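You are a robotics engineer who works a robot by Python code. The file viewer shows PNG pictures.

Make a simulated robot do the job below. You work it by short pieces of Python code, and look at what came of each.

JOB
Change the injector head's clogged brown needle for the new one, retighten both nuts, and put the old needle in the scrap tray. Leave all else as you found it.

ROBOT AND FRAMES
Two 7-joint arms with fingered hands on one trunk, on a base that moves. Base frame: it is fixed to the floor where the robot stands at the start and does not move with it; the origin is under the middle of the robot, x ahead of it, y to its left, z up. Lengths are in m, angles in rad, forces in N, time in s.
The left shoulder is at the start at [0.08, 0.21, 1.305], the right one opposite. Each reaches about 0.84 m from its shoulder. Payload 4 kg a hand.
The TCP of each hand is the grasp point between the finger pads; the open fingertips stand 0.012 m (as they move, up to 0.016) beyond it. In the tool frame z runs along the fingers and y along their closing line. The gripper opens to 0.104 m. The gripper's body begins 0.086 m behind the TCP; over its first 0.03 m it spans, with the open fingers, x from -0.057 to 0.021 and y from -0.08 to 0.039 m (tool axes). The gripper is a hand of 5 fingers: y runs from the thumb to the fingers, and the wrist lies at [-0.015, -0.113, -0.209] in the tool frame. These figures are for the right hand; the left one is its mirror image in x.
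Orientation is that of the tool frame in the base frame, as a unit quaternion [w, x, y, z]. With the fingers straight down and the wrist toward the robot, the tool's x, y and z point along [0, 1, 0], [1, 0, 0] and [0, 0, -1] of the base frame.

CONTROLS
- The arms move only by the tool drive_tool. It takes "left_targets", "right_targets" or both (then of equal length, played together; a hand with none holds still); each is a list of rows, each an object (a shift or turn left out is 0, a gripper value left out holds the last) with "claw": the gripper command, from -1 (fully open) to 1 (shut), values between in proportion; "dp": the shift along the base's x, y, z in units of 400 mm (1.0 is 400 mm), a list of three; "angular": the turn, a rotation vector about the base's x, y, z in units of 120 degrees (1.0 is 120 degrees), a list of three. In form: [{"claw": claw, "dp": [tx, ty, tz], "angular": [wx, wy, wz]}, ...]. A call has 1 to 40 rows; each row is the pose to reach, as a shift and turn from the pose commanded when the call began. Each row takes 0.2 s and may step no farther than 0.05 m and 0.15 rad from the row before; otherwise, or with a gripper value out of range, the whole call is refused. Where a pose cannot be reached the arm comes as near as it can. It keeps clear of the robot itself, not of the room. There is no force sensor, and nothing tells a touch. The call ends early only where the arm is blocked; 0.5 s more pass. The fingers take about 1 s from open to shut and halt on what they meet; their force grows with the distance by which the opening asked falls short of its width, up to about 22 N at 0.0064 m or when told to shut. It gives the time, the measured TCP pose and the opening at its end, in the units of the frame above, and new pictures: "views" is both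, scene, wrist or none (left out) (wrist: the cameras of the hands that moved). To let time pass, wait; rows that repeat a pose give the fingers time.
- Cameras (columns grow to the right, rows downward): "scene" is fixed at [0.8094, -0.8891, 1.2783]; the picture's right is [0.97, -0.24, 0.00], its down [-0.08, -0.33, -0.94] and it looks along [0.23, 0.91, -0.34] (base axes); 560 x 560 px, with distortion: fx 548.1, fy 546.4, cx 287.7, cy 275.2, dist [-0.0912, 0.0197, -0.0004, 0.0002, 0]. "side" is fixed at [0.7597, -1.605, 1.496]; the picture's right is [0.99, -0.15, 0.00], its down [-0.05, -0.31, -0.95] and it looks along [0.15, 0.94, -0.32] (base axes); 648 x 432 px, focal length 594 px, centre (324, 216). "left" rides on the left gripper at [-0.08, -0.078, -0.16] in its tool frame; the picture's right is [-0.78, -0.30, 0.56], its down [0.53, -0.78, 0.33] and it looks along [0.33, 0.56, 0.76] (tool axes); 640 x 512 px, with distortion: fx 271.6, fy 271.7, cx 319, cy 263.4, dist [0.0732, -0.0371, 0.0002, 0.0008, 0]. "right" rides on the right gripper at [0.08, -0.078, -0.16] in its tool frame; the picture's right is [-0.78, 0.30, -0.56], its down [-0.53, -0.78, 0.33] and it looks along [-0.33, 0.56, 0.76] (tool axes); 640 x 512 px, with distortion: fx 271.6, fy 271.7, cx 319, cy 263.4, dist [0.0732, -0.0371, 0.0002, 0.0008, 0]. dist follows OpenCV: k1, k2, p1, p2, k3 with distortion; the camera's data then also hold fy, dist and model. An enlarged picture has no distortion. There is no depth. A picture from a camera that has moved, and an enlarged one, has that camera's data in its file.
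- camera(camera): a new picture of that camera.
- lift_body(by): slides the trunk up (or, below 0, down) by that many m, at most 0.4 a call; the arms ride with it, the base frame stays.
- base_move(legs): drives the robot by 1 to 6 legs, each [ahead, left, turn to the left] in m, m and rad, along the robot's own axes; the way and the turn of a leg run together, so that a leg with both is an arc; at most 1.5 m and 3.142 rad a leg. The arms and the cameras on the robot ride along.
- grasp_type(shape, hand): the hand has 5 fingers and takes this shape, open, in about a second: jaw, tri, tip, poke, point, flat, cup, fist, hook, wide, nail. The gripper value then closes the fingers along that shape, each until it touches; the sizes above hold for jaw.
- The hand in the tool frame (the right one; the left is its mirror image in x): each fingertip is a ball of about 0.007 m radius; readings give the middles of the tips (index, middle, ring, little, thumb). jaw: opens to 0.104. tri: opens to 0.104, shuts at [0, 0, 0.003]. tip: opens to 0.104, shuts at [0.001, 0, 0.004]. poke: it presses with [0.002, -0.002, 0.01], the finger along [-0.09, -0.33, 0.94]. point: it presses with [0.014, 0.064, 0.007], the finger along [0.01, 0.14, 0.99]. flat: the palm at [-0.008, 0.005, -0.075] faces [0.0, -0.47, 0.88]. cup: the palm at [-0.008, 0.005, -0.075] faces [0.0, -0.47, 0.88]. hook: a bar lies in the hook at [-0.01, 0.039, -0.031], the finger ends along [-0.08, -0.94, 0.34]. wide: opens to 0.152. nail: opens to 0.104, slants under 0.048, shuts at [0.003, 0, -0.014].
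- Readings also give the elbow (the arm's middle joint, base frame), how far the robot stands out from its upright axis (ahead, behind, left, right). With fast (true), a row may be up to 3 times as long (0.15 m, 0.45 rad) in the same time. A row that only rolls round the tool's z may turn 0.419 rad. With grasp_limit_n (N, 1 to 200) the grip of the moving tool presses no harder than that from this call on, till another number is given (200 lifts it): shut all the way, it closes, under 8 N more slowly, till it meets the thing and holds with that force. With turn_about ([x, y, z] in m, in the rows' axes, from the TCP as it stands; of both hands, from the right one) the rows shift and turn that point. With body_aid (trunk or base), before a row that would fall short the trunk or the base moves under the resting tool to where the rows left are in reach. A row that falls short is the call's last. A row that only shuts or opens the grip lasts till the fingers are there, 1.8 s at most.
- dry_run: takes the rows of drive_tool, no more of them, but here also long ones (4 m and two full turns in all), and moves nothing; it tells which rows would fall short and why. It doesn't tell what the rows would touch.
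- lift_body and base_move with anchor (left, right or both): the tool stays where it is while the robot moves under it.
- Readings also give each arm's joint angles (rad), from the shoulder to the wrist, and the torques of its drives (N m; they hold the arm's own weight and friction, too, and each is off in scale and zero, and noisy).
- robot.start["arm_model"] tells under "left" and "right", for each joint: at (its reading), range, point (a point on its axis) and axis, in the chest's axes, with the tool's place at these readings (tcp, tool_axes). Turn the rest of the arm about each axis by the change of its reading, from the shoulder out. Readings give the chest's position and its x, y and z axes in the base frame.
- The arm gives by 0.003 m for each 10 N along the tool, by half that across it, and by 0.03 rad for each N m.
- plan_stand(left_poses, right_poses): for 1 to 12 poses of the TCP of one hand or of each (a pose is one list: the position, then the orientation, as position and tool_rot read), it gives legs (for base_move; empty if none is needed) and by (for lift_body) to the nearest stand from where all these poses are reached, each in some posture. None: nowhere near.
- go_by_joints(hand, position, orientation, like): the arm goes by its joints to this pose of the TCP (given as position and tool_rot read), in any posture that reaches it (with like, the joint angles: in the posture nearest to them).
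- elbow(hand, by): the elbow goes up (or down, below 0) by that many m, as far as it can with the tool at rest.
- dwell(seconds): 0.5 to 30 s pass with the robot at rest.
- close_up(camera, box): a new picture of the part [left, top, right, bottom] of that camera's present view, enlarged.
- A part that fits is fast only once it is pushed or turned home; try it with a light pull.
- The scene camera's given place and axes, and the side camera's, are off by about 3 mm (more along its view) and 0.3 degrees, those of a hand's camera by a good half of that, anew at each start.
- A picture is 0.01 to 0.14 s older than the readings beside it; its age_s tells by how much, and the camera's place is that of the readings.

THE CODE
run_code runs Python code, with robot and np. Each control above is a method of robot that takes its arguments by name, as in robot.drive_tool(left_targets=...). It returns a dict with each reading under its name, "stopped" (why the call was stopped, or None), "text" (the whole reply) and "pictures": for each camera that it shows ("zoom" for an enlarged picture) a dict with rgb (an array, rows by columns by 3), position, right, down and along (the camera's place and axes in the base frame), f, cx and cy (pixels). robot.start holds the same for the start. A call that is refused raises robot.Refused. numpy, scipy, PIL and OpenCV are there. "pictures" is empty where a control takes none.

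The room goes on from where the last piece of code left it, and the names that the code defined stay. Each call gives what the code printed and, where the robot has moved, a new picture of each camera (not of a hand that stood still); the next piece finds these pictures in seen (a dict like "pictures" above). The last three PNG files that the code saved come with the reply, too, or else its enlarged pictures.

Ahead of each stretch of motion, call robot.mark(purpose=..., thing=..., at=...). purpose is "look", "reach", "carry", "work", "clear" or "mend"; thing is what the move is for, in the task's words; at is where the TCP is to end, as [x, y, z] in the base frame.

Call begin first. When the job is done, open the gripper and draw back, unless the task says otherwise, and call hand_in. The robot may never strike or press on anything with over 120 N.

Request:
begin()

```text
The code runs in /workdir/runs/start0.
time: 0.0
left_position: [0.4074, 0.2039, 1.0786]
left_tool_rot: [-0.001, 0.707, 0.707, 0.0]
left_finger_gap: 0.1037
left_shape: jaw
left_fingertips: [[-0.0063, 0.0582, 0.0025], [0.0108, 0.0586, 0.0039], [0.028, 0.0605, 0.0002], [0.0428, 0.0576, -0.0192], [0.0002, -0.0587, 0.0024]]
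left_joint angles: [0.106, 0.344, -0.072, 2.286, 0.047, -1.981, 0.002]
left_joint torques: [0.11, 6.55, 0.03, 3.31, -0.01, 0.91, 0.02]
left_elbow: [0.1622, 0.219, 1.0151]
right_position: [0.533, -0.2375, 1.0486]
right_tool_rot: [0.0, 0.706, 0.708, 0.0]
right_finger_gap: 0.1037
right_shape: jaw
right_fingertips: [[0.0059, 0.0583, 0.003], [-0.0111, 0.0589, 0.0043], [-0.0285, 0.0596, -0.0002], [-0.0435, 0.0573, -0.0186], [0.0002, -0.0592, 0.0015]]
right_joint angles: [0.422, 0.565, -0.379, 1.798, 0.218, -1.667, 0.066]
right_joint torques: [-0.14, 9.82, 1.33, 3.84, 0.02, 0.96, -0.05]
right_elbow: [0.2114, -0.2775, 1.041]
trunk travel left (down, up): [-0.68, 0.16]
robot x, y, heading: [-0.0012, -0.0043, -0.001]
stands out: [0.608, 0.27, 0.281, 0.331]
chest position: [0.0037, 0.0, 1.3046]
chest axes: [[1.0, 0.0, -0.0022], [0.0, 1.0, 0.0002], [0.0022, -0.0002, 1.0]]
at 0 s; pictures: scene, right, left, side
```

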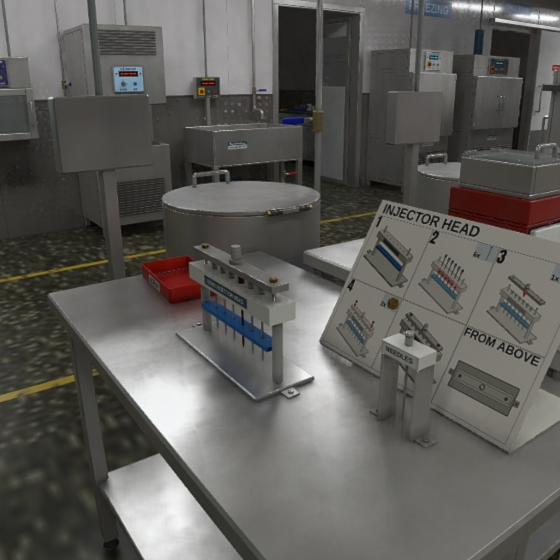

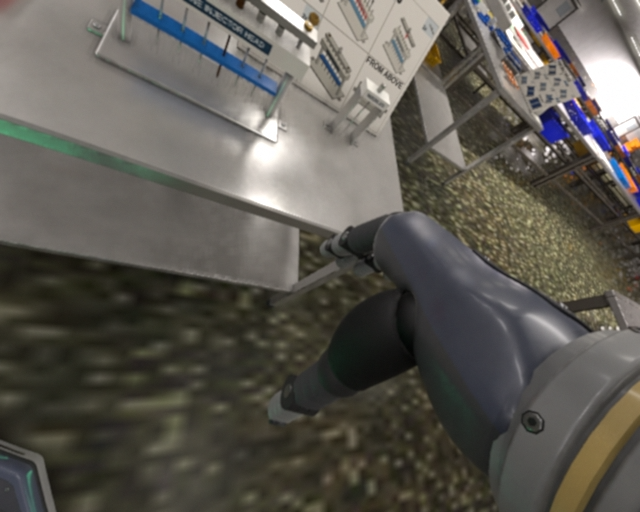

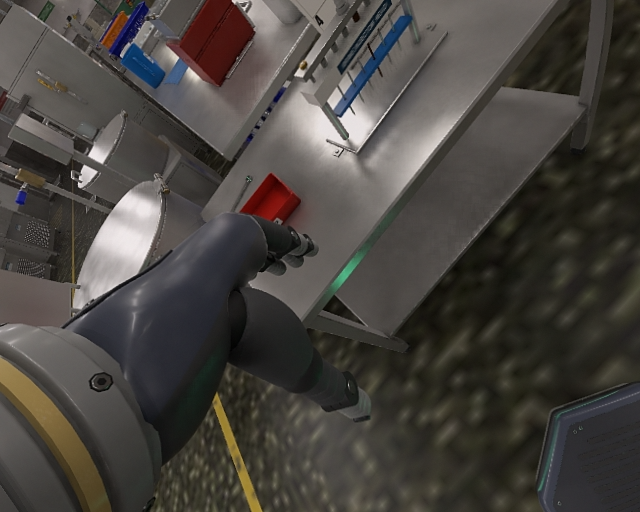

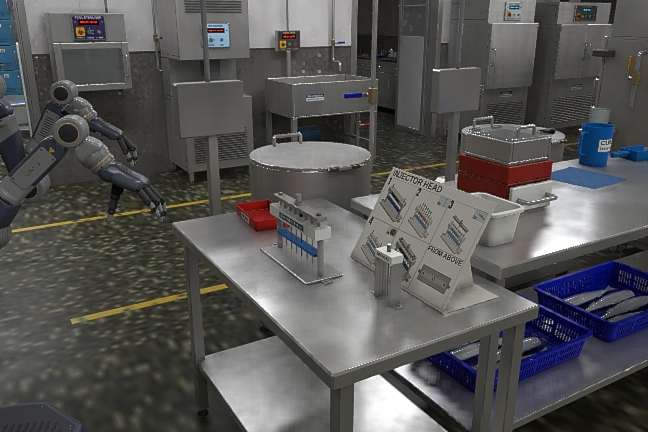

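```python
from PIL import Image
import cv2, json
def save(p,name):
    Image.fromarray(p['rgb']).save(name)
def zoom(cam,box,name=None):
    r=robot.close_up(camera=cam,box=box)
    p=r['pictures']['zoom']
    if name: save(p,name)
    return p
print(robot.start.keys())
z1=zoom('scene',[170,220,330,380],'a1.png')
z2=zoom('scene',[320,190,560,430],'a2.png')
z3=zoom('scene',[355,320,455,450],'a3.png')
print({k:(v if k!='rgb' else v.shape) for k,v in z1.items()})
print({k:(v if k!='rgb' else v.shape) for k,v in robot.start['pictures']['scene'].items()})
print(robot.start['arm_model'])
```

```text
dict_keys(['stopped', 'text', 'time', 'left_position', 'left_tool_rot', 'left_finger_gap', 'left_shape', 'left_fingertips', 'left_joint angles', 'left_joint torques', 'left_elbow', 'right_position', 'right_tool_rot', 'right_finger_gap', 'right_shape', 'right_fingertips', 'right_joint angles', 'right_joint torques', 'right_elbow', 'trunk travel left (down, up)', 'robot x, y, heading', 'stands out', 'chest position', 'chest axes', 'pictures', 'arm_model'])
{'position': array([ 0.8094, -0.8891,  1.2783]), 'right': array([ 0.9705, -0.2411,  0.    ]), 'down': array([-0.0817, -0.3287, -0.9409]), 'along': array([ 0.2269,  0.9131, -0.3387]), 'f': 1899.4, 'cx': 411.9, 'cy': 192.7, 'age_s': 0.115, 'rgb': (560, 560, 3)}
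{'position': array([ 0.8094, -0.8891,  1.2783]), 'right': array([ 0.9705, -0.2411,  0.    ]), 'down': array([-0.0817, -0.3287, -0.9409]), 'along': array([ 0.2269,  0.9131, -0.3387]), 'f': 548.1, 'cx': 287.7, 'cy': 275.2, 'fy': 546.4, 'dist': array([-0.0912,  0.0197, -0.0004,  0.0002,  0.    ]), 'model': 'radial', 'age_s': 0.115, 'rgb': (560, 560, 3)}
{'left': {'at': [0.10734, 0.34296, -0.07138, 2.28673, 0.04747, -1.98147, 0.00157], 'range': [[-1.8675, 1.8675], [-1.15192, 2.16421], [-2.56563, 2.56563], [0.03491, 2.56563], [-2.86234, 2.86234], [-2.00713, 2.00713], [-3.00197, 3.00197]], 'point': [[0.0769, 0.2102, 0.0702], [0.0771, 0.2102, 0.0002], [0.1074, 0.2135, -0.0845], [0.1592, 0.2204, -0.2888], [0.1887, 0.2194, -0.1953], [0.2885, 0.2191, -0.0174], [0.3308, 0.2191, -0.0731]], 'axis': [[-0.0022, 0.0002, 1.0], [0.1071, -0.9942, 0.0004], [-0.3365, -0.0359, 0.941], [0.04, -0.9989, -0.0237], [-0.4889, 0.0011, -0.8723], [-0.0013, -1.0, -0.0006], [-0.6046, 0.0003, 0.7965]], 'slides': [False, False, False, False, False, False, False], 'tcp': [0.4027, 0.204, -0.2262], 'tool_axes': [[0.0, 1.0, -0.0004], [1.0, 0.0, 0.0035], [0.0035, -0.0004, -1.0]]}, 'right': {'at': [0.42167, 0.56531, -0.37926, 1.79821, 0.21817, -1.66696, 0.0665], 'range': [[-1.8675, 1.8675], [-1.15192, 2.16421], [-2.56563, 2.56563], [0.03491, 2.56563], [-2.86234, 2.86234], [-2.00713, 2.00713], [-3.00197, 3.00197]], 'point': [[0.0769, -0.2098, 0.0703], [0.0771, -0.2098, 0.0003], [0.1212, -0.2295, -0.0756], [0.2069, -0.2759, -0.2627], [0.2639, -0.2654, -0.1835], [0.4134, -0.252, -0.0454], [0.4557, -0.252, -0.1012]], 'axis': [[0.0022, -0.0002, -1.0], [-0.4093, -0.9124, -0.0008], [0.4907, -0.2194, -0.8433], [-0.0954, -0.9755, 0.1983], [0.7331, 0.0659, 0.6769], [0.0526, -0.9978, 0.0402], [0.6045, -0.0003, -0.7966]],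 'slides': [False, False, False, False, False, False, False], 'tcp': [0.5276, -0.237, -0.2543], 'tool_axes': [[0.0004, 1.0, 0.0], [1.0, -0.0004, 0.0034], [0.0034, 0.0, -1.0]]}}
at 0 s; pictures: a1.png, a2.png, a3.png
```

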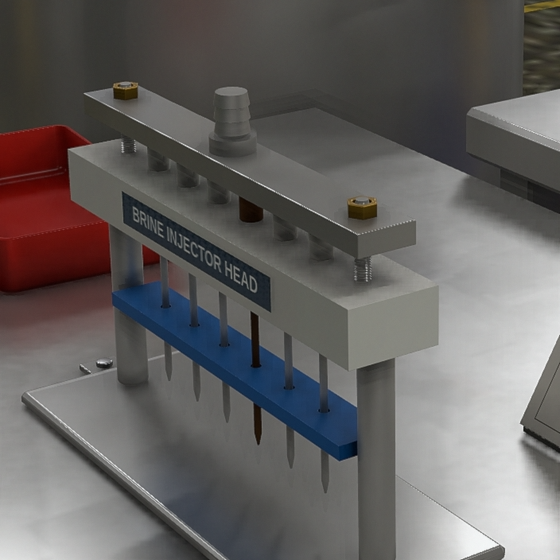

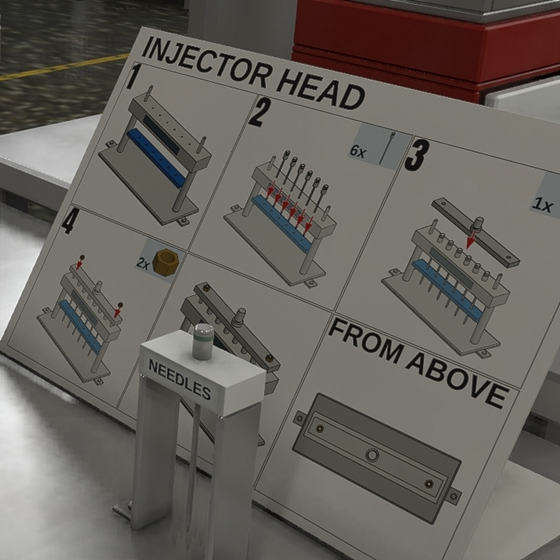

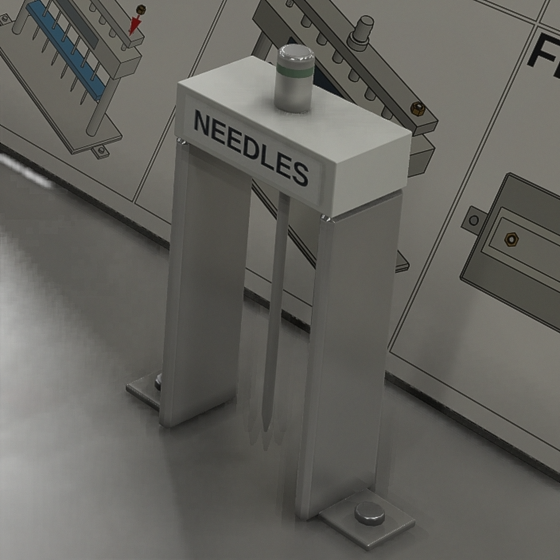

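```python
z4=zoom('left',[200,120,340,260],'a1.png')
z5=zoom('scene',[185,230,245,290],'a2.png')
z6=zoom('scene',[240,260,300,320],'a3.png')
```

```text
at 0 s; pictures: a1.png, a2.png, a3.png
```

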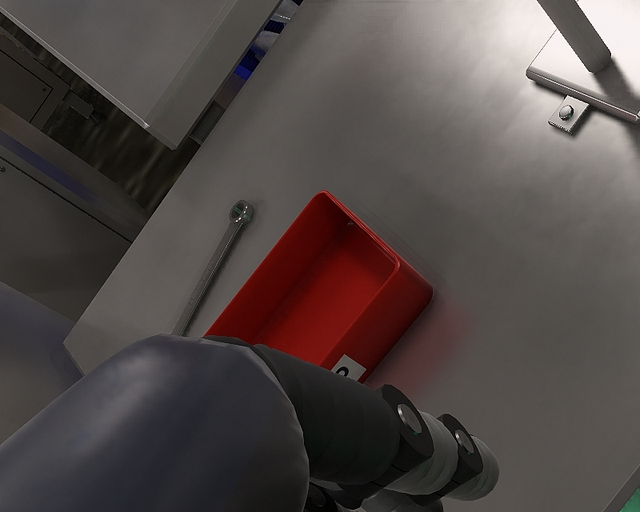

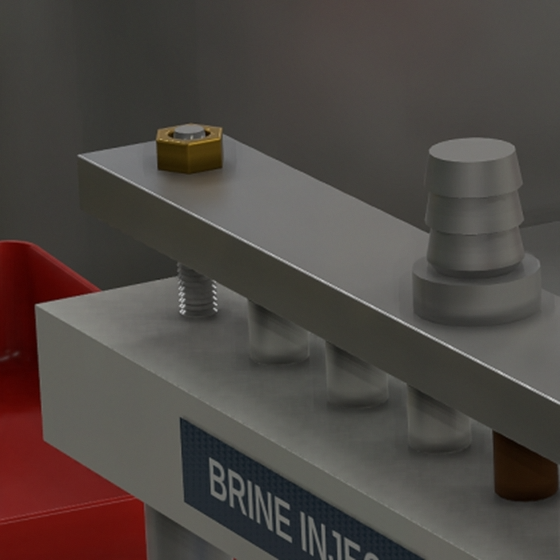

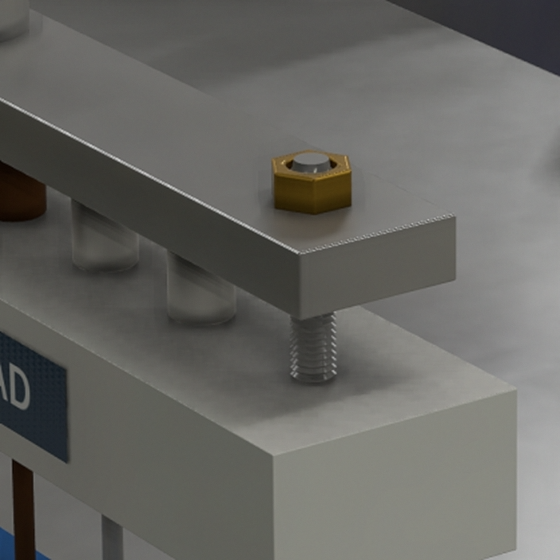

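```python
z7=zoom('side',[225,175,355,295],'a1.png')
z8=zoom('right',[200,0,420,160],'a2.png')
z9=zoom('left',[270,0,470,170],'a3.png')
```

```text
at 0 s; pictures: a1.png, a2.png, a3.png
```

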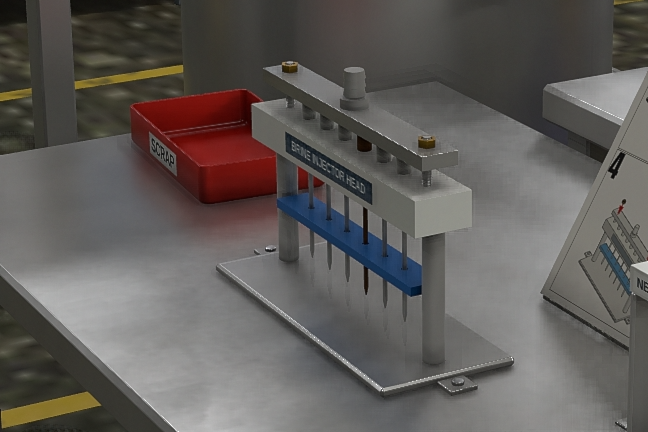

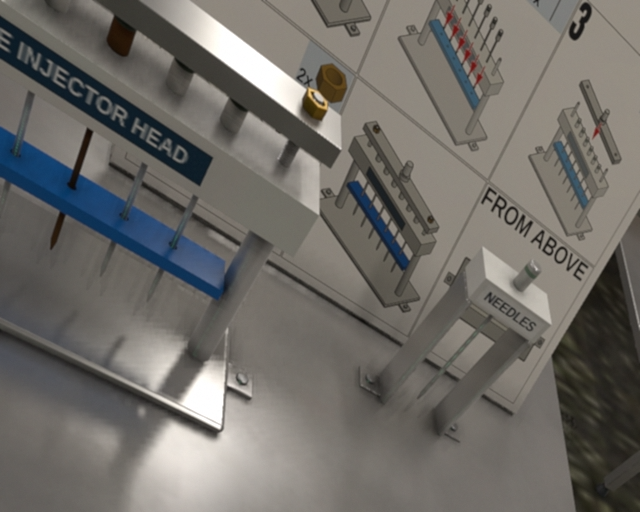

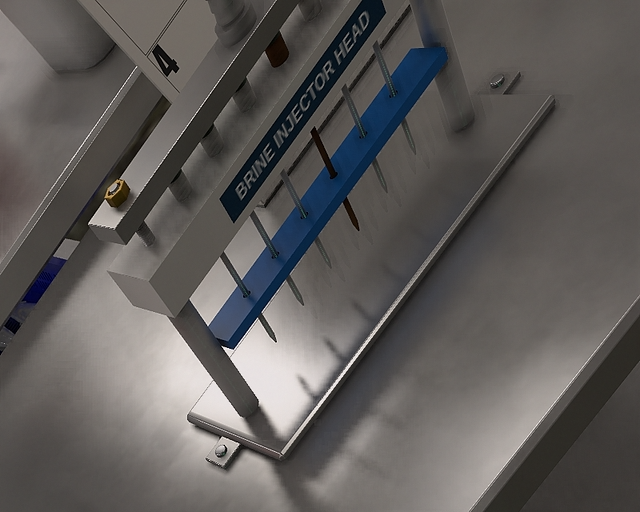

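```python
def ray(p,u,v):
    if 'dist' in p and p.get('dist') is not None:
        K=np.array([[p['f'],0,p['cx']],[0,p.get('fy',p['f']),p['cy']],[0,0,1]])
        x,y=cv2.undistortPoints(np.array([[[u,v]]],float),K,np.array(p['dist'],float))[0,0]
    else:
        x=(u-p['cx'])/p['f']; y=(v-p['cy'])/p['f']
    d=np.array(p['along'])+x*np.array(p['right'])+y*np.array(p['down'])
    return np.array(p['position'],float),d/np.linalg.norm(d)
def tri(*obs):
    A=np.zeros((3,3));b=np.zeros(3);R=[]
    for p,u,v in obs:
        o,d=ray(p,u,v);M=np.eye(3)-np.outer(d,d);A+=M;b+=M@o;R.append((o,M))
    X=np.linalg.solve(A,b)
    return X,[round(float(np.linalg.norm(M@(X-o)))*1000,1) for o,M in R]
def onz(p,u,v,z):
    o,d=ray(p,u,v);return o+d*(z-o[2])/d[2]
def proj(p,X):
    X=np.array(X,float)-np.array(p['position'])
    x=X@np.array(p['right']);y=X@np.array(p['down']);z=X@np.array(p['along'])
    x/=z;y/=z
    if 'dist' in p and p.get('dist') is not None:
        k1,k2,p1,p2,k3=p['dist'];r2=x*x+y*y;s=1+k1*r2+k2*r2*r2+k3*r2**3
        x,y=x*s+2*p1*x*y+p2*(r2+2*x*x),y*s+p1*(r2+2*y*y)+2*p2*x*y
    return np.array([p['cx']+p['f']*x,p['cy']+p.get('fy',p['f'])*y])
np.set_printoptions(precision=4,suppress=True)
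print('nutL',tri((z1,126,86),(z7,290,63),(z9,115,188)))
print('nutR',tri((z1,362,200),(z7,427,138),(z8,317,98)))
print('nutL',tri((z5,189,130),(z9,115,188)))
print('nutR',tri((z6,312,160),(z8,317,98)))
print('barb top',tri((z1,231,92),(z7,354,70)))
print('new needle',tri((z3,295,51),(z8,535,266)))
print('base corner',tri((z7,383,392),(z8,221,429),(z9,553,97)))
print('base corner2',tri((z7,217,267),(z9,284,456),(z1,22,397)))
w1=zoom('left',[225,165,265,205],'a1.png')
w2=zoom('scene',[330,270,430,370],'a2.png')
w3=zoom('scene',[135,245,215,310],'a3.png')
```

```text
nutL (array([0.8981, 0.1223, 0.9882]), [8.3, 6.9, 1.5])
nutR (array([ 0.9825, -0.0949,  0.9895]), [6.9, 5.3, 1.7])
nutL (array([0.8998, 0.1218, 0.9849]), [4.0, 4.0])
nutR (array([ 0.9847, -0.0948,  0.9863]), [3.9, 3.9])
barb top (array([ 0.9246, -0.106 ,  1.0476]), [6.4, 6.4])
new needle (array([ 1.1391, -0.2659,  0.9519]), [3.6, 3.6])
base corner (array([ 0.9406, -0.1437,  0.8097]), [1.4, 3.4, 2.9])
base corner2 (array([0.831 , 0.1296, 0.8051]), [6.7, 3.0, 9.1])
at 0 s; pictures: a1.png, a2.png, a3.png
```

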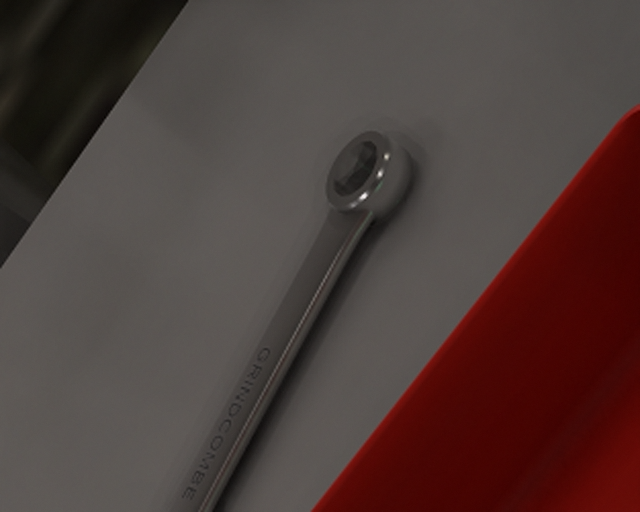

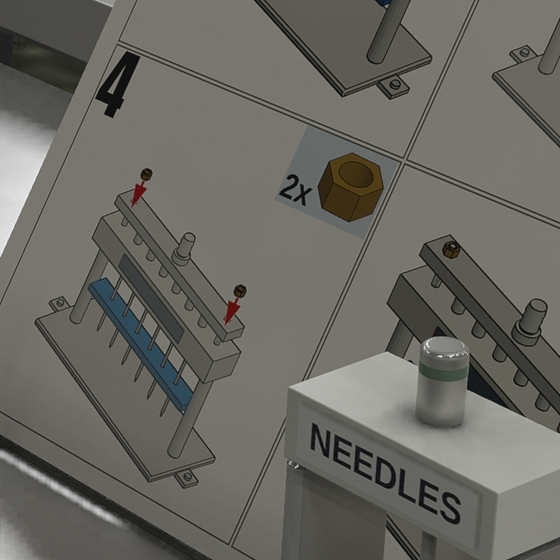

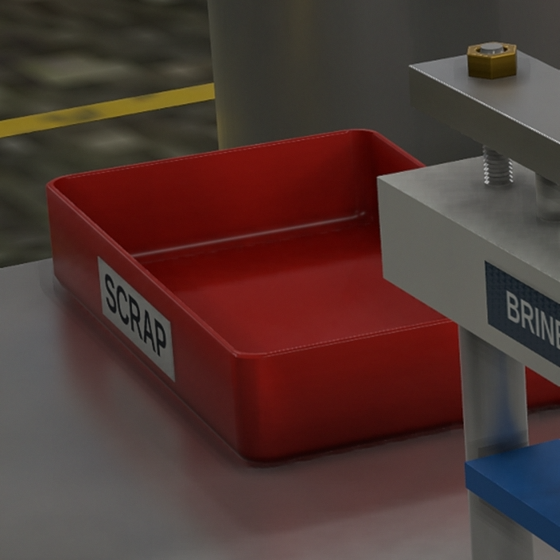

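```python
S0=robot.start['pictures']
for nm,(c,u,v) in dict(FL=('scene',48,293),FLs=('side',172,224),FR=('side',335,377),BR=('side',538,308),FRr=('right',402,212),BL=('left',201,215),
   trayFR=('scene',171,304),boardL=('scene',320,343),boardR=('scene',510,453)).items():
    print(nm,onz(S0[c],u,v,0.80))
print('BL',onz(z4,63,343,0.80),'ring',onz(w1,360,168,0.81),'handle',onz(w1,195,505,0.806),onz(z4,178,333,0.806))
print('edge',onz(z9,640,297,0.80),onz(z9,470,511,0.80),onz(S0['right'],0,117,0.8),onz(S0['right'],330,232,0.8))
print('tray',onz(w3,240,355,0.84),onz(w3,48,182,0.84),onz(w3,360,130,0.84), onz(z4,325,192,0.84),onz(z4,400,260,0.84))
print('board top', tri((S0['scene'],382,200),(S0['side'],394,167)))
print('base',onz(S0['left'],545,410,0.2),onz(S0['right'],45,460,0.2))
q1=zoom('side',[0,60,200,260],'a1.png')
q2=zoom('side',[0,340,140,432],'a2.png')
q3=zoom('right',[280,190,400,300],'a3.png')
```

```text
FL [0.5406 0.416  0.8   ]
FLs [0.5335 0.4535 0.8   ]
FR [ 0.944  -0.5737  0.8   ]
BR [ 1.5042 -0.3531  0.8   ]
FRr [ 1.0649 -0.5214  0.8   ]
BL [1.1002 0.6632 0.8   ]
trayFR [0.8279 0.277  0.8   ]
boardL [1.097  0.0115 0.8   ]
boardR [ 1.2514 -0.3737  0.8   ]
BL [1.1088 0.6671 0.8   ] ring [1.0542 0.4299 0.81  ] handle [1.0028 0.5021 0.806 ] [0.9882 0.5208 0.806 ]
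edge [ 0.752  -0.0817  0.8   ] [0.6957 0.0606 0.8   ] [0.6635 0.1218 0.8   ] [ 0.8388 -0.337   0.8   ]
tray [0.8263 0.2723 0.84  ] [0.766  0.4668 0.84  ] [0.8806 0.5021 0.84  ] [0.9452 0.3331 0.84  ] [0.8345 0.2979 0.84  ]
board top (array([1.2407, 0.0894, 1.0626]), [6.9, 6.9])
base [0.2647 0.1169 0.2   ] [ 0.2698 -0.1247  0.2   ]
at 0 s; pictures: a1.png, a2.png, a3.png
```

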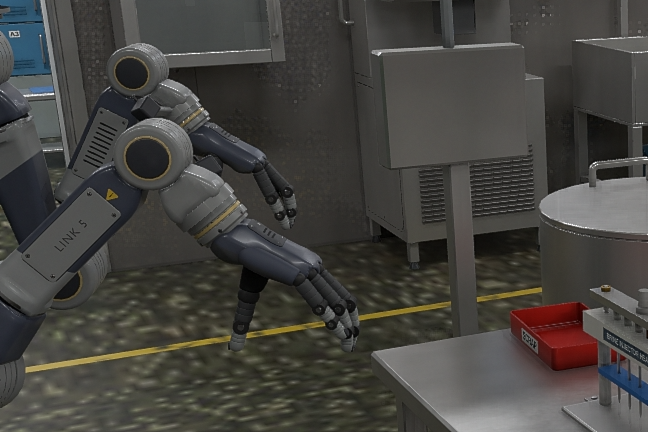

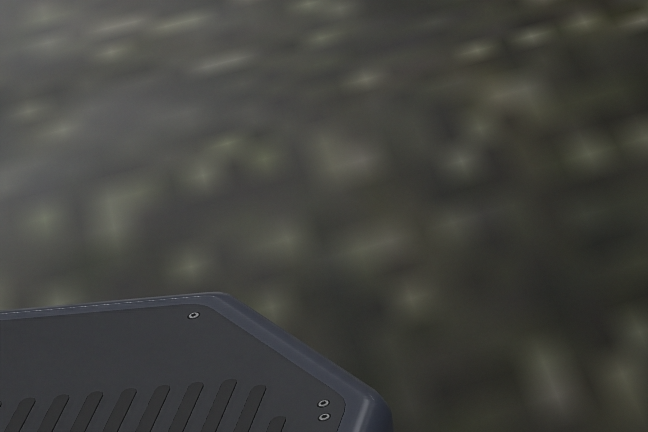

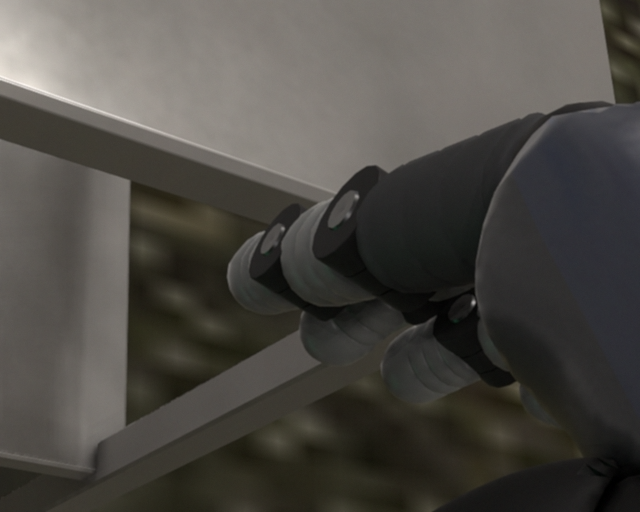

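```python
from scipy.spatial.transform import Rotation as Rot
from scipy.optimize import least_squares
AM=robot.start['arm_model']
def q2R(q): return Rot.from_quat([q[1],q[2],q[3],q[0]]).as_matrix()
def R2q(R):
    q=Rot.from_matrix(R).as_quat(); return [float(q[3]),float(q[0]),float(q[1]),float(q[2])]
def Rz(a): return Rot.from_rotvec([0,0,a]).as_matrix()
R0=np.array([[0,1,0],[1,0,0],[0,0,-1.]]).T
def Rdown(yaw_deg): return Rz(np.radians(yaw_deg))@R0
def rodr(a,t):
    K=np.array([[0,-a[2],a[1]],[a[2],0,-a[0]],[-a[1],a[0],0]]);return np.eye(3)+np.sin(t)*K+(1-np.cos(t))*K@K
def fk(h,q):
    m=AM[h];R=np.eye(3);t=np.zeros(3);pts=[];axs=[]
    for i in range(7):
        a=np.array(m['axis'][i]);a=a/np.linalg.norm(a);p=np.array(m['point'][i])
        pts.append(R@p+t);axs.append(R@a)
        Ri=rodr(a,q[i]-m['at'][i]);t=t+R@(p-Ri@p);R=R@Ri
    return R@np.array(m['tcp'])+t,R@np.array(m['tool_axes']).T,np.array(pts),np.array(axs)
def jac(h,q):
    p,R,pts,axs=fk(h,q)
    return np.vstack([np.cross(axs,p-pts).T,axs.T]),p,R,pts
def ik(h,p,R,q0,it=60,center=0.0):
    q=np.array(q0,float);rg=np.array(AM[h]['range']);mid=rg.mean(1);hw=(rg[:,1]-rg[:,0])/2
    for k in range(it):
        J,pp,RR,pts=jac(h,q)
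        e=np.r_[p-pp,0.3*Rot.from_matrix(R@RR.T).as_rotvec()];J=J.copy();J[3:]*=0.3
        Ji=J.T@np.linalg.inv(J@J.T+1e-4*np.eye(6))
        dq=Ji@e
        if center and k<it-10: dq+=(np.eye(7)-np.linalg.pinv(J)@J)@(-center*((q-mid)/hw)**5)
        q=np.clip(q+dq*min(1,0.3/max(1e-9,np.abs(dq).max())),rg[:,0]+0.02,rg[:,1]-0.02)
        if not center and np.linalg.norm(e)<1e-5:break
    return q,np.linalg.norm(e)
TH=np.radians(21.5);U=np.array([np.cos(TH),np.sin(TH),0]);V=np.array([-np.sin(TH),np.cos(TH),0]);Z=np.array([0,0,1.])
def W(u,v,z): return u*U+v*V+z*Z
def T(p): return np.array([p@U,p@V,p[2]])
for h in('left','right'):
    P=np.array(AM[h]['point']);print(h,np.linalg.norm(P[3]-P[1]),np.linalg.norm(P[5]-P[3]))
sp=W(1.115,0.105,0.803)
print(robot.plan_stand(left_poses=[list(sp)+R2q(Rdown(36))])['text'])
print(robot.plan_stand(left_poses=[list(sp)+R2q(Rdown(36)),list(sp+[0,0,0.1])+R2q(Rdown(36)),list(W(0.88,-0.12,0.99))+R2q(Rdown(21))])['text'])
for zb in (1.1,1.2,1.3):
  for vb in (-0.1,-0.2,-0.3):
    for ub in (0.33,0.36):
        p=T(sp)-[ub,vb,zb]
        q,e=ik('left',p,Rdown(14.5),AM['left']['at'],center=0.1)
        print(zb,vb,ub,round(e,4),q.round(2))
```

```text
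left 0.3006084662813075 0.3006295727302954
right 0.30064306078803815 0.3007203850755715
legs: [[0.375, 0.15, 0.0]]
by: -0.2
legs: [[0.375, 0.075, 0.0]]
by: -0.2
1.1 -0.1 0.33 0.0331 [-0.03  1.42 -0.09  0.05 -0.14 -0.81  0.39]
1.1 -0.1 0.36 0.0 [-0.01  1.16 -0.08  0.5  -0.14 -1.05  0.35]
1.1 -0.2 0.33 0.1159 [ 0.14  1.43 -0.03  0.05 -0.07 -0.79  0.16]
1.1 -0.2 0.36 0.0 [ 0.15  1.2  -0.02  0.44 -0.07 -1.    0.14]
1.1 -0.3 0.33 0.2082 [ 0.3   1.53  0.03  0.05  0.01 -0.7  -0.06]
1.1 -0.3 0.36 0.0079 [ 0.31  1.4   0.04  0.05  0.01 -0.8  -0.08]
1.2 -0.1 0.33 0.1871 [-0.04  1.36 -0.12  0.05 -0.18 -0.58  0.48]
1.2 -0.1 0.36 0.0 [-0.03  1.17 -0.09  0.15 -0.18 -0.72  0.44]
1.2 -0.2 0.33 0.1342 [ 0.13  1.45 -0.05  0.05 -0.09 -0.45  0.22]
1.2 -0.2 0.36 0.0244 [ 0.14  1.24 -0.03  0.05 -0.09 -0.62  0.18]
1.2 -0.3 0.33 0.0653 [ 0.3   1.44  0.03  0.05  0.01 -0.49 -0.07]
1.2 -0.3 0.36 0.1798 [ 0.31  1.35  0.05  0.05  0.01 -0.54 -0.1 ]
1.3 -0.1 0.33 0.073 [-0.06  1.27 -0.15  0.05 -0.12 -0.37  0.47]
1.3 -0.1 0.36 0.1446 [-0.07  1.29 -0.18  0.05 -0.25 -0.31  0.65]
1.3 -0.2 0.33 0.1407 [ 0.11  1.34 -0.09  0.05 -0.07 -0.27  0.25]
1.3 -0.2 0.36 0.2837 [ 0.14  1.08 -0.05  0.05 -0.06 -0.5   0.19]
1.3 -0.3 0.33 0.235 [ 0.31  1.41  0.04  0.05  0.   -0.21 -0.08]
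1.3 -0.3 0.36 0.0629 [ 0.32  1.26  0.04  0.05 -0.   -0.34 -0.08]
at 0 s; pictures: scene, side
```

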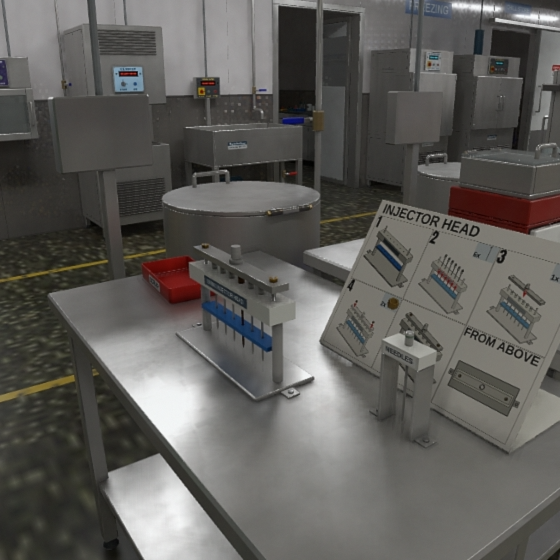

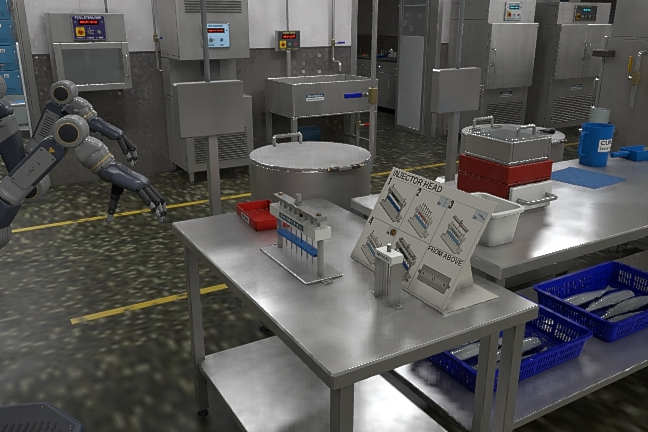

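```python
b1=zoom('left',[500,360,640,512],'a1.png')
b2=zoom('right',[0,400,140,512],'a2.png')
b3=zoom('side',[170,300,350,432],'a3.png')
```

```text
at 0 s; pictures: a1.png, a2.png, a3.png
```

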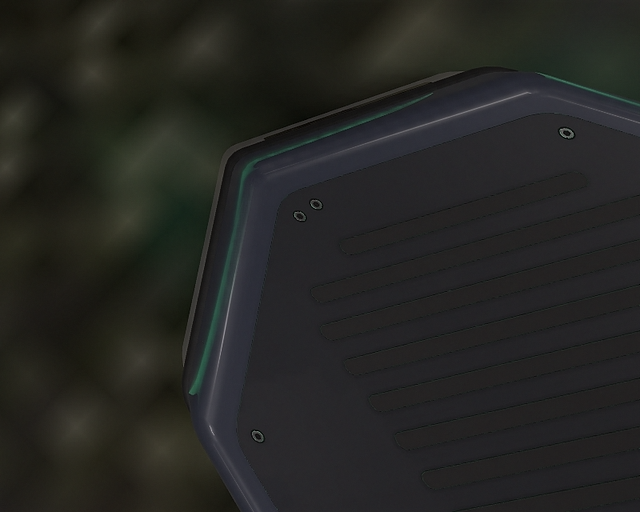

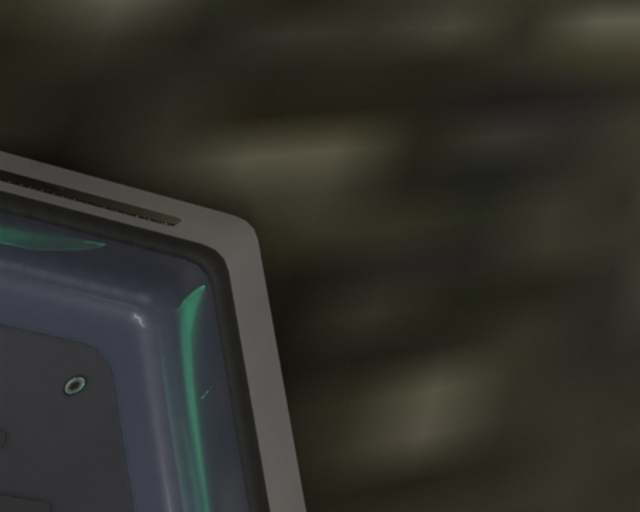

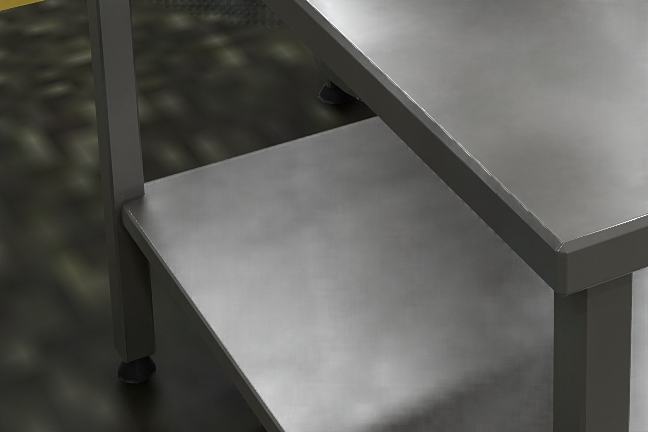

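```python
print('screws',tri((b1,317,205),(q2,323,403)),tri((b1,258,436),(q2,194,315)))
zb=0.27
for z in (0.05,0.15,0.27):
    print(z,[onz(b1,u,v,z)[:2] for u,v in((228,149),(183,375),(480,68))],onz(b2,255,225,z)[:2])
X,r=tri((b3,124,205),(S0['left'],393,335));print('shelf',T(X),r)
print('foot',T(onz(b3,137,375,0.0)))
for z in (0.2,0.25,0.3): print(z,T(onz(b3,124,205,z)),T(onz(S0['right'],0,240,z)),T(onz(S0['right'],297,289,z)),T(onz(S0['left'],393,335,z)),T(onz(S0['left'],580,112,z)))
```

```text
screws (array([0.2112, 0.0747, 0.2712]), [3.8, 3.8]) (array([0.0912, 0.2041, 0.2618]), [4.1, 4.1])
0.05 [array([0.251 , 0.1003]), array([0.0973, 0.252 ]), array([ 0.247 , -0.1172])] [ 0.2483 -0.1095]
0.15 [array([0.2576, 0.1024]), array([0.1169, 0.2412]), array([ 0.254 , -0.0969])] [ 0.2661 -0.1138]
0.27 [array([0.2656, 0.1048]), array([0.1404, 0.2284]), array([ 0.2623, -0.0724])] [ 0.2875 -0.1189]
shelf [0.6929 0.1361 0.271 ] [1.3, 1.3]
foot [0.7101 0.1889 0.    ]
0.2 [0.7277 0.2472 0.2   ] [0.7205 0.0171 0.2   ] [ 0.7365 -0.8785  0.2   ] [0.7164 0.1465 0.2   ] [ 0.7329 -0.8377  0.2   ]
0.25 [0.7042 0.1693 0.25  ] [0.7028 0.0007 0.25  ] [ 0.7181 -0.8505  0.25  ] [0.6988 0.1392 0.25  ] [ 0.7146 -0.7976  0.25  ]
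0.3 [0.6807 0.0914 0.3   ] [ 0.6852 -0.0157  0.3   ] [ 0.6996 -0.8226  0.3   ] [0.6813 0.1319 0.3   ] [ 0.6962 -0.7575  0.3   ]
at 0 s; pictures: none, as the robot has not moved
```

```python
def rel(stand,p_t,yaw_t):
    ub,vb,hd,zc=stand
    Rb=Rz(np.radians(hd))
    return Rb.T@(np.array(p_t)-[ub,vb,zc]),Rdown(yaw_t-hd)
def sweep(h,stand,p_t,yaw0,off=(0,0,0),step=10):
    out=[]
    p,R=rel(stand,p_t,yaw0);q0,e=ik(h,p-R@np.array(off),R,AM[h]['at'],center=0.1)
    if e>2e-3: return None
    for s in(-1,1):
        q=q0;y=yaw0
        while abs(y-yaw0)<220:
            p,R=rel(stand,p_t,y+s*step);q2,e=ik(h,p-R@np.array(off),R,q,it=25,center=0.05)
            if e>2e-3 or np.abs(q2-q).max()>0.8:break
            q=q2;y+=s*step
        out.append(y)
    return out
nL=(0.881,-0.217,0.987);nR=(0.881,-0.45,0.987)
for vb,hd in((-0.25,0),(-0.25,-6),(-0.2,0),(-0.3,0)):
  for zc in(1.2,1.3,1.4):
    st=(0.375,vb,hd,zc)
    print(st,'R@nL',sweep('right',st,nL,20),'R@nR',sweep('right',st,nR,0),'Lsp@nL',sweep('left',st,nL,0,(-0.09,0,0)),'Lsp@nR',sweep('left',st,nR,-40,(-0.09,0,0)),
      'pick',sweep('left',st,(1.115,0.105,0.803),14.5) is not None,'tray',sweep('right',st,(0.93,0.03,0.88),45) is not None,'rack',sweep('right',st,(0.962,-0.665,0.95),0) is not None)
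```

```text
(0.375, -0.25, 0, 1.2) R@nL [-10, 150] R@nR [-20, 150] Lsp@nL [-120, 20] Lsp@nR [-80, 20] pick True tray True rack True
(0.375, -0.25, 0, 1.3) R@nL [-50, 160] R@nR [-70, 200] Lsp@nL [-110, 50] Lsp@nR [-80, 80] pick False tray False rack True
(0.375, -0.25, 0, 1.4) R@nL [-100, 140] R@nR [-120, 180] Lsp@nL [-100, 70] Lsp@nR [-70, 70] pick False tray False rack True
(0.375, -0.25, -6, 1.2) R@nL [-20, 150] R@nR [-30, 140] Lsp@nL [-150, 10] Lsp@nR [-90, 10] pick True tray False rack True
(0.375, -0.25, -6, 1.3) R@nL [-70, 140] R@nR [-70, 160] Lsp@nL [-140, 40] Lsp@nR [-90, 50] pick False tray False rack True
(0.375, -0.25, -6, 1.4) R@nL [-80, 130] R@nR [-160, 150] Lsp@nL [-110, 60] Lsp@nR [-80, 70] pick False tray False rack True
(0.375, -0.2, 0, 1.2) R@nL [-10, 150] R@nR [-30, 140] Lsp@nL [-110, 20] Lsp@nR [-70, 30] pick True tray True rack True
(0.375, -0.2, 0, 1.3) R@nL [-50, 170] R@nR [-80, 190] Lsp@nL [-110, 40] Lsp@nR [-70, 60] pick False tray True rack True
(0.375, -0.2, 0, 1.4) R@nL [-120, 150] R@nR [-180, 180] Lsp@nL [-90, 70] Lsp@nR [-60, 50] pick False tray False rack True
(0.375, -0.3, 0, 1.2) R@nL [-20, 150] R@nR [-20, 150] Lsp@nL [-140, 20] Lsp@nR [-90, 10] pick False tray False rack True
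(0.375, -0.3, 0, 1.3) R@nL [-90, 140] R@nR [-60, 200] Lsp@nL [-120, 50] Lsp@nR [-90, 40] pick False tray False rack True
(0.375, -0.3, 0, 1.4) R@nL [-70, 130] R@nR [-110, 190] Lsp@nL [-100, 70] Lsp@nR [-80, 80] pick False tray False rack True
at 0 s; pictures: none, as the robot has not moved
```

```python
D=W(0.385,-0.23,0);th=np.radians(20)
leg=Rz(-th/2)@D/np.sinc(th/2/np.pi)
lp=Rz(th)@np.array(robot.start['left_position'])+D
robot.mark(purpose='reach',thing='spanner',at=[float(x) for x in lp])
r=robot.base_move(legs=[[float(leg[0]),float(leg[1]),float(th)]])
print(r['text'])
x,y,hd=r['robot x, y, heading'];print(T(np.array([x,y,0])),np.degrees(hd))
```

```text
time: 3.6
left_position: [0.7628, 0.2552, 1.0774]
left_tool_rot: [0.0, 0.577, 0.816, -0.001]
left_finger_gap: 0.1037
left_shape: jaw
left_fingertips: [[-0.0063, 0.0582, 0.0025], [0.0108, 0.0586, 0.0039], [0.028, 0.0605, 0.0002], [0.0428, 0.0576, -0.0192], [0.0002, -0.0587, 0.0024]]
left_joint angles: [0.108, 0.344, -0.072, 2.288, 0.047, -1.983, 0.002]
left_joint torques: [0.09, 6.1, -0.02, 3.57, -0.01, 0.87, 0.02]
left_elbow: [0.5262, 0.1895, 1.0171]
right_position: [1.0271, -0.1182, 1.0485]
right_tool_rot: [0.0, 0.578, 0.816, -0.001]
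right_finger_gap: 0.1037
right_shape: jaw
right_fingertips: [[0.0059, 0.0583, 0.003], [-0.0111, 0.0589, 0.0043], [-0.0285, 0.0596, -0.0002], [-0.0435, 0.0573, -0.0186], [0.0002, -0.0592, 0.0015]]
right_joint angles: [0.421, 0.567, -0.379, 1.798, 0.218, -1.669, 0.066]
right_joint torques: [0.28, 9.65, 0.75, 3.97, -0.07, 1.05, -0.08]
right_elbow: [0.7367, -0.2629, 1.0399]
trunk travel left (down, up): [-0.68, 0.16]
robot x, y, heading: [0.4462, -0.0735, 0.338]
stands out: [0.608, 0.27, 0.281, 0.331]
chest position: [0.4502, -0.0717, 1.3052]
chest axes: [[0.9424, 0.3345, -0.0023], [-0.3345, 0.9424, 0.0002], [0.0022, 0.0005, 1.0]]
[ 0.3882 -0.2319  0.    ] 19.365973475421825
at 4 s; pictures: scene, right, left, side
```

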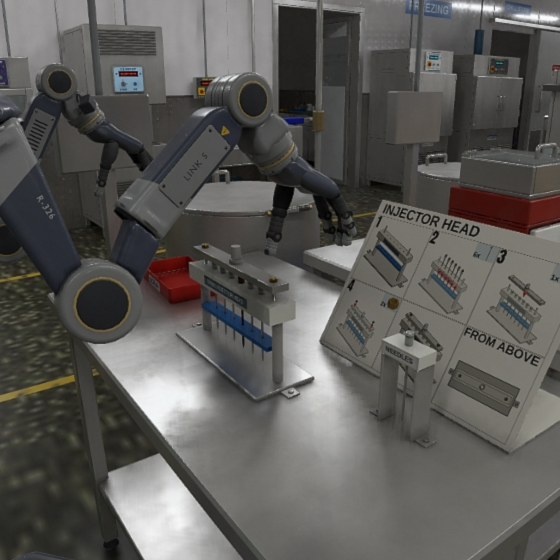

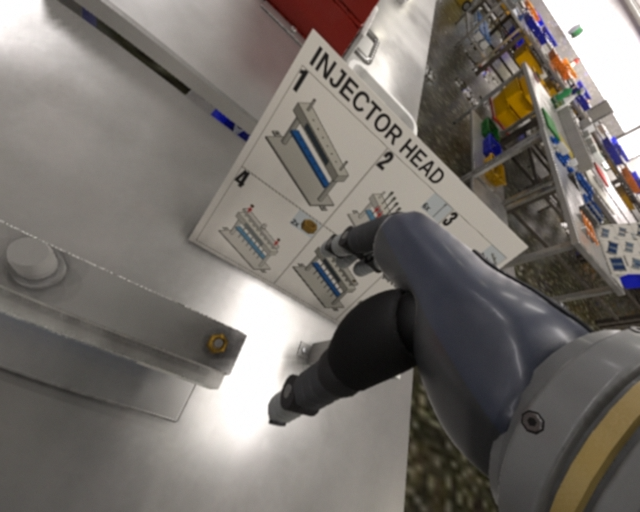

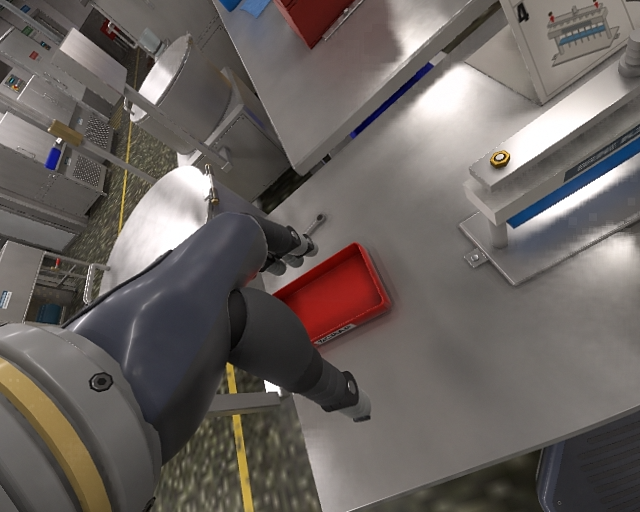

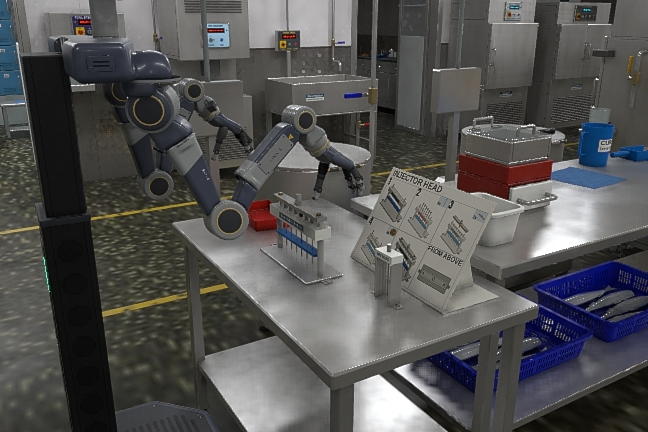

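```python
S1=dict(seen);last=r
c1=zoom('right',[165,300,275,388],'a1.png')
c2=zoom('left',[445,120,555,208],'a2.png')
c3=zoom('left',[265,185,375,273],'a3.png')
for c in (c1,c2,c3,S1['right'],S1['left']): print({k:v for k,v in c.items() if k!='rgb'})
```

```text
{'position': array([ 0.9287, -0.0681,  1.2085]), 'right': array([ 0.5391, -0.6329,  0.5557]), 'down': array([-0.5542, -0.7634, -0.3317]), 'along': array([ 0.6342, -0.1291, -0.7623]), 'f': 1601.2, 'cx': 893.4, 'cy': -211.6, 'age_s': 0.052}
{'position': array([0.7166, 0.1555, 1.2376]), 'right': array([-0.0205, -0.8307, -0.5564]), 'down': array([-0.9115,  0.2442, -0.3309]), 'along': array([ 0.4107,  0.5004, -0.7622]), 'f': 1613.6, 'cx': -721.3, 'cy': 829.9, 'age_s': 0.038}
{'position': array([0.7166, 0.1555, 1.2376]), 'right': array([-0.0205, -0.8307, -0.5564]), 'down': array([-0.9115,  0.2442, -0.3309]), 'along': array([ 0.4107,  0.5004, -0.7622]), 'f': 1584.2, 'cx': 314.4, 'cy': 455.2, 'age_s': 0.038}
{'position': array([ 0.9287, -0.0681,  1.2085]), 'right': array([ 0.5391, -0.6329,  0.5557]), 'down': array([-0.5542, -0.7634, -0.3317]), 'along': array([ 0.6342, -0.1291, -0.7623]), 'f': 271.6, 'cx': 319.0, 'cy': 263.4, 'fy': 271.7, 'dist': array([ 0.0732, -0.0371,  0.0002,  0.0008,  0.    ]), 'model': 'radial', 'age_s': 0.052}
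{'position': array([0.7166, 0.1555, 1.2376]), 'right': array([-0.0205, -0.8307, -0.5564]), 'down': array([-0.9115,  0.2442, -0.3309]), 'along': array([ 0.4107,  0.5004, -0.7622]), 'f': 271.6, 'cx': 319.0, 'cy': 263.4, 'fy': 271.7, 'dist': array([ 0.0732, -0.0371,  0.0002,  0.0008,  0.    ]), 'model': 'radial', 'age_s': 0.038}
at 4 s; pictures: a1.png, a2.png, a3.png
```

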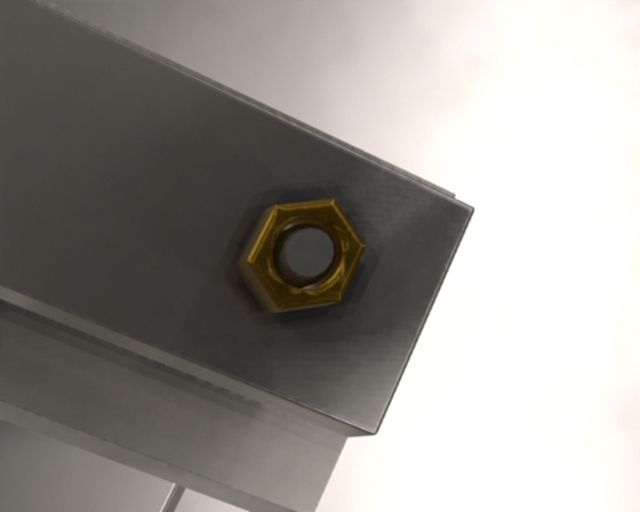

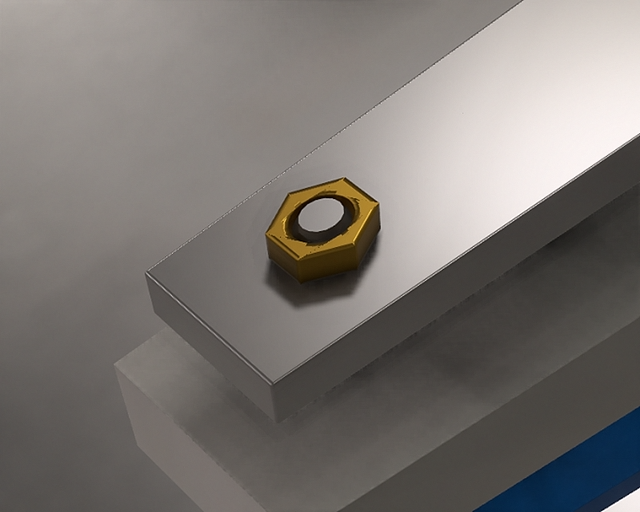

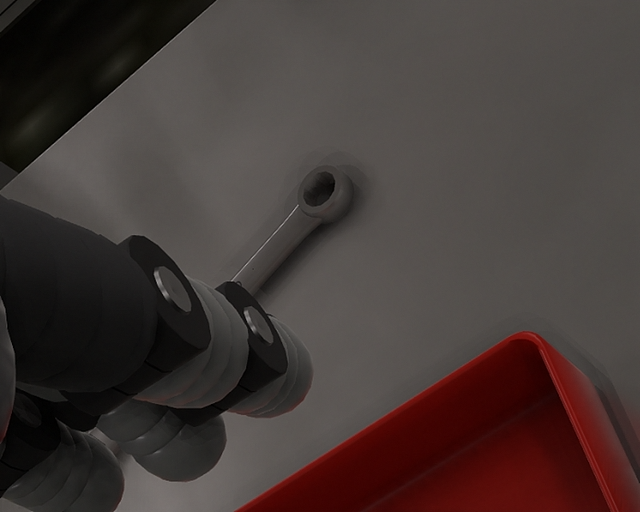

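```python
c4=zoom('right',[0,205,110,300],'a1.png')
c5=zoom('left',[445,190,565,290],'a2.png')
c6=zoom('right',[150,195,330,430],'a3.png')
```

```text
at 4 s; pictures: a1.png, a2.png, a3.png
```

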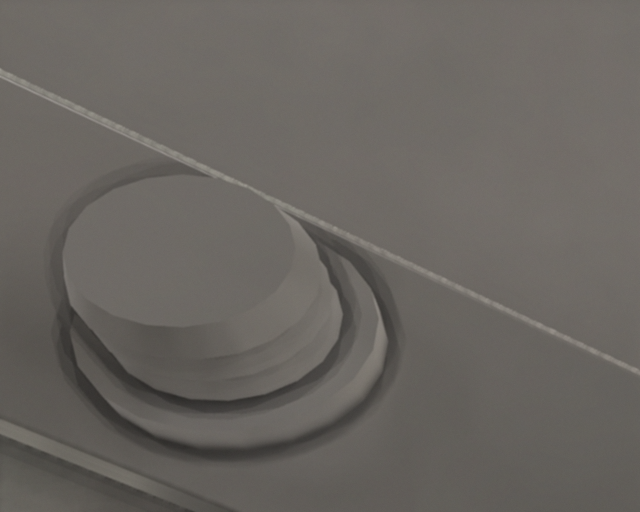

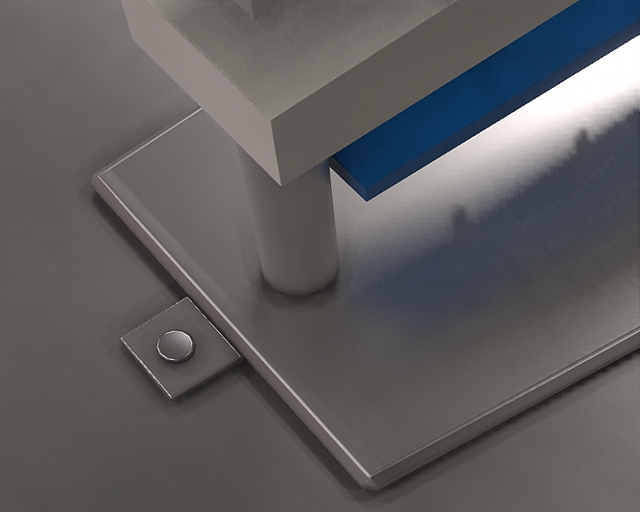

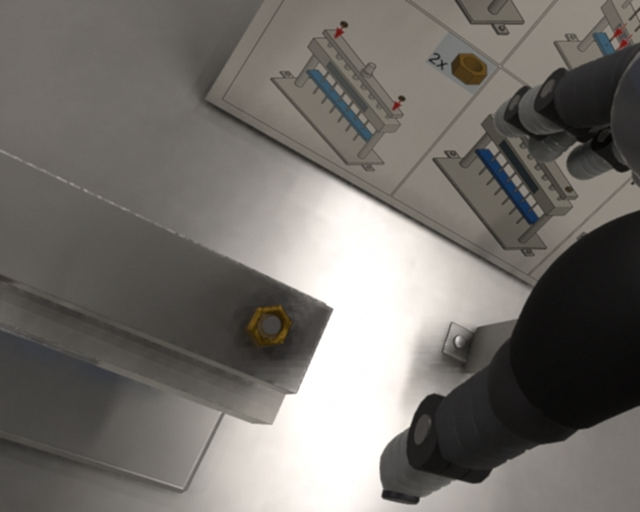

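```python
c7=zoom('scene',[225,222,318,315],'a1.png')
c8=zoom('scene',[175,225,268,318],'a2.png')
c9=zoom('side',[265,172,373,244],'a3.png')
```

```text
at 4 s; pictures: a1.png, a2.png, a3.png
```

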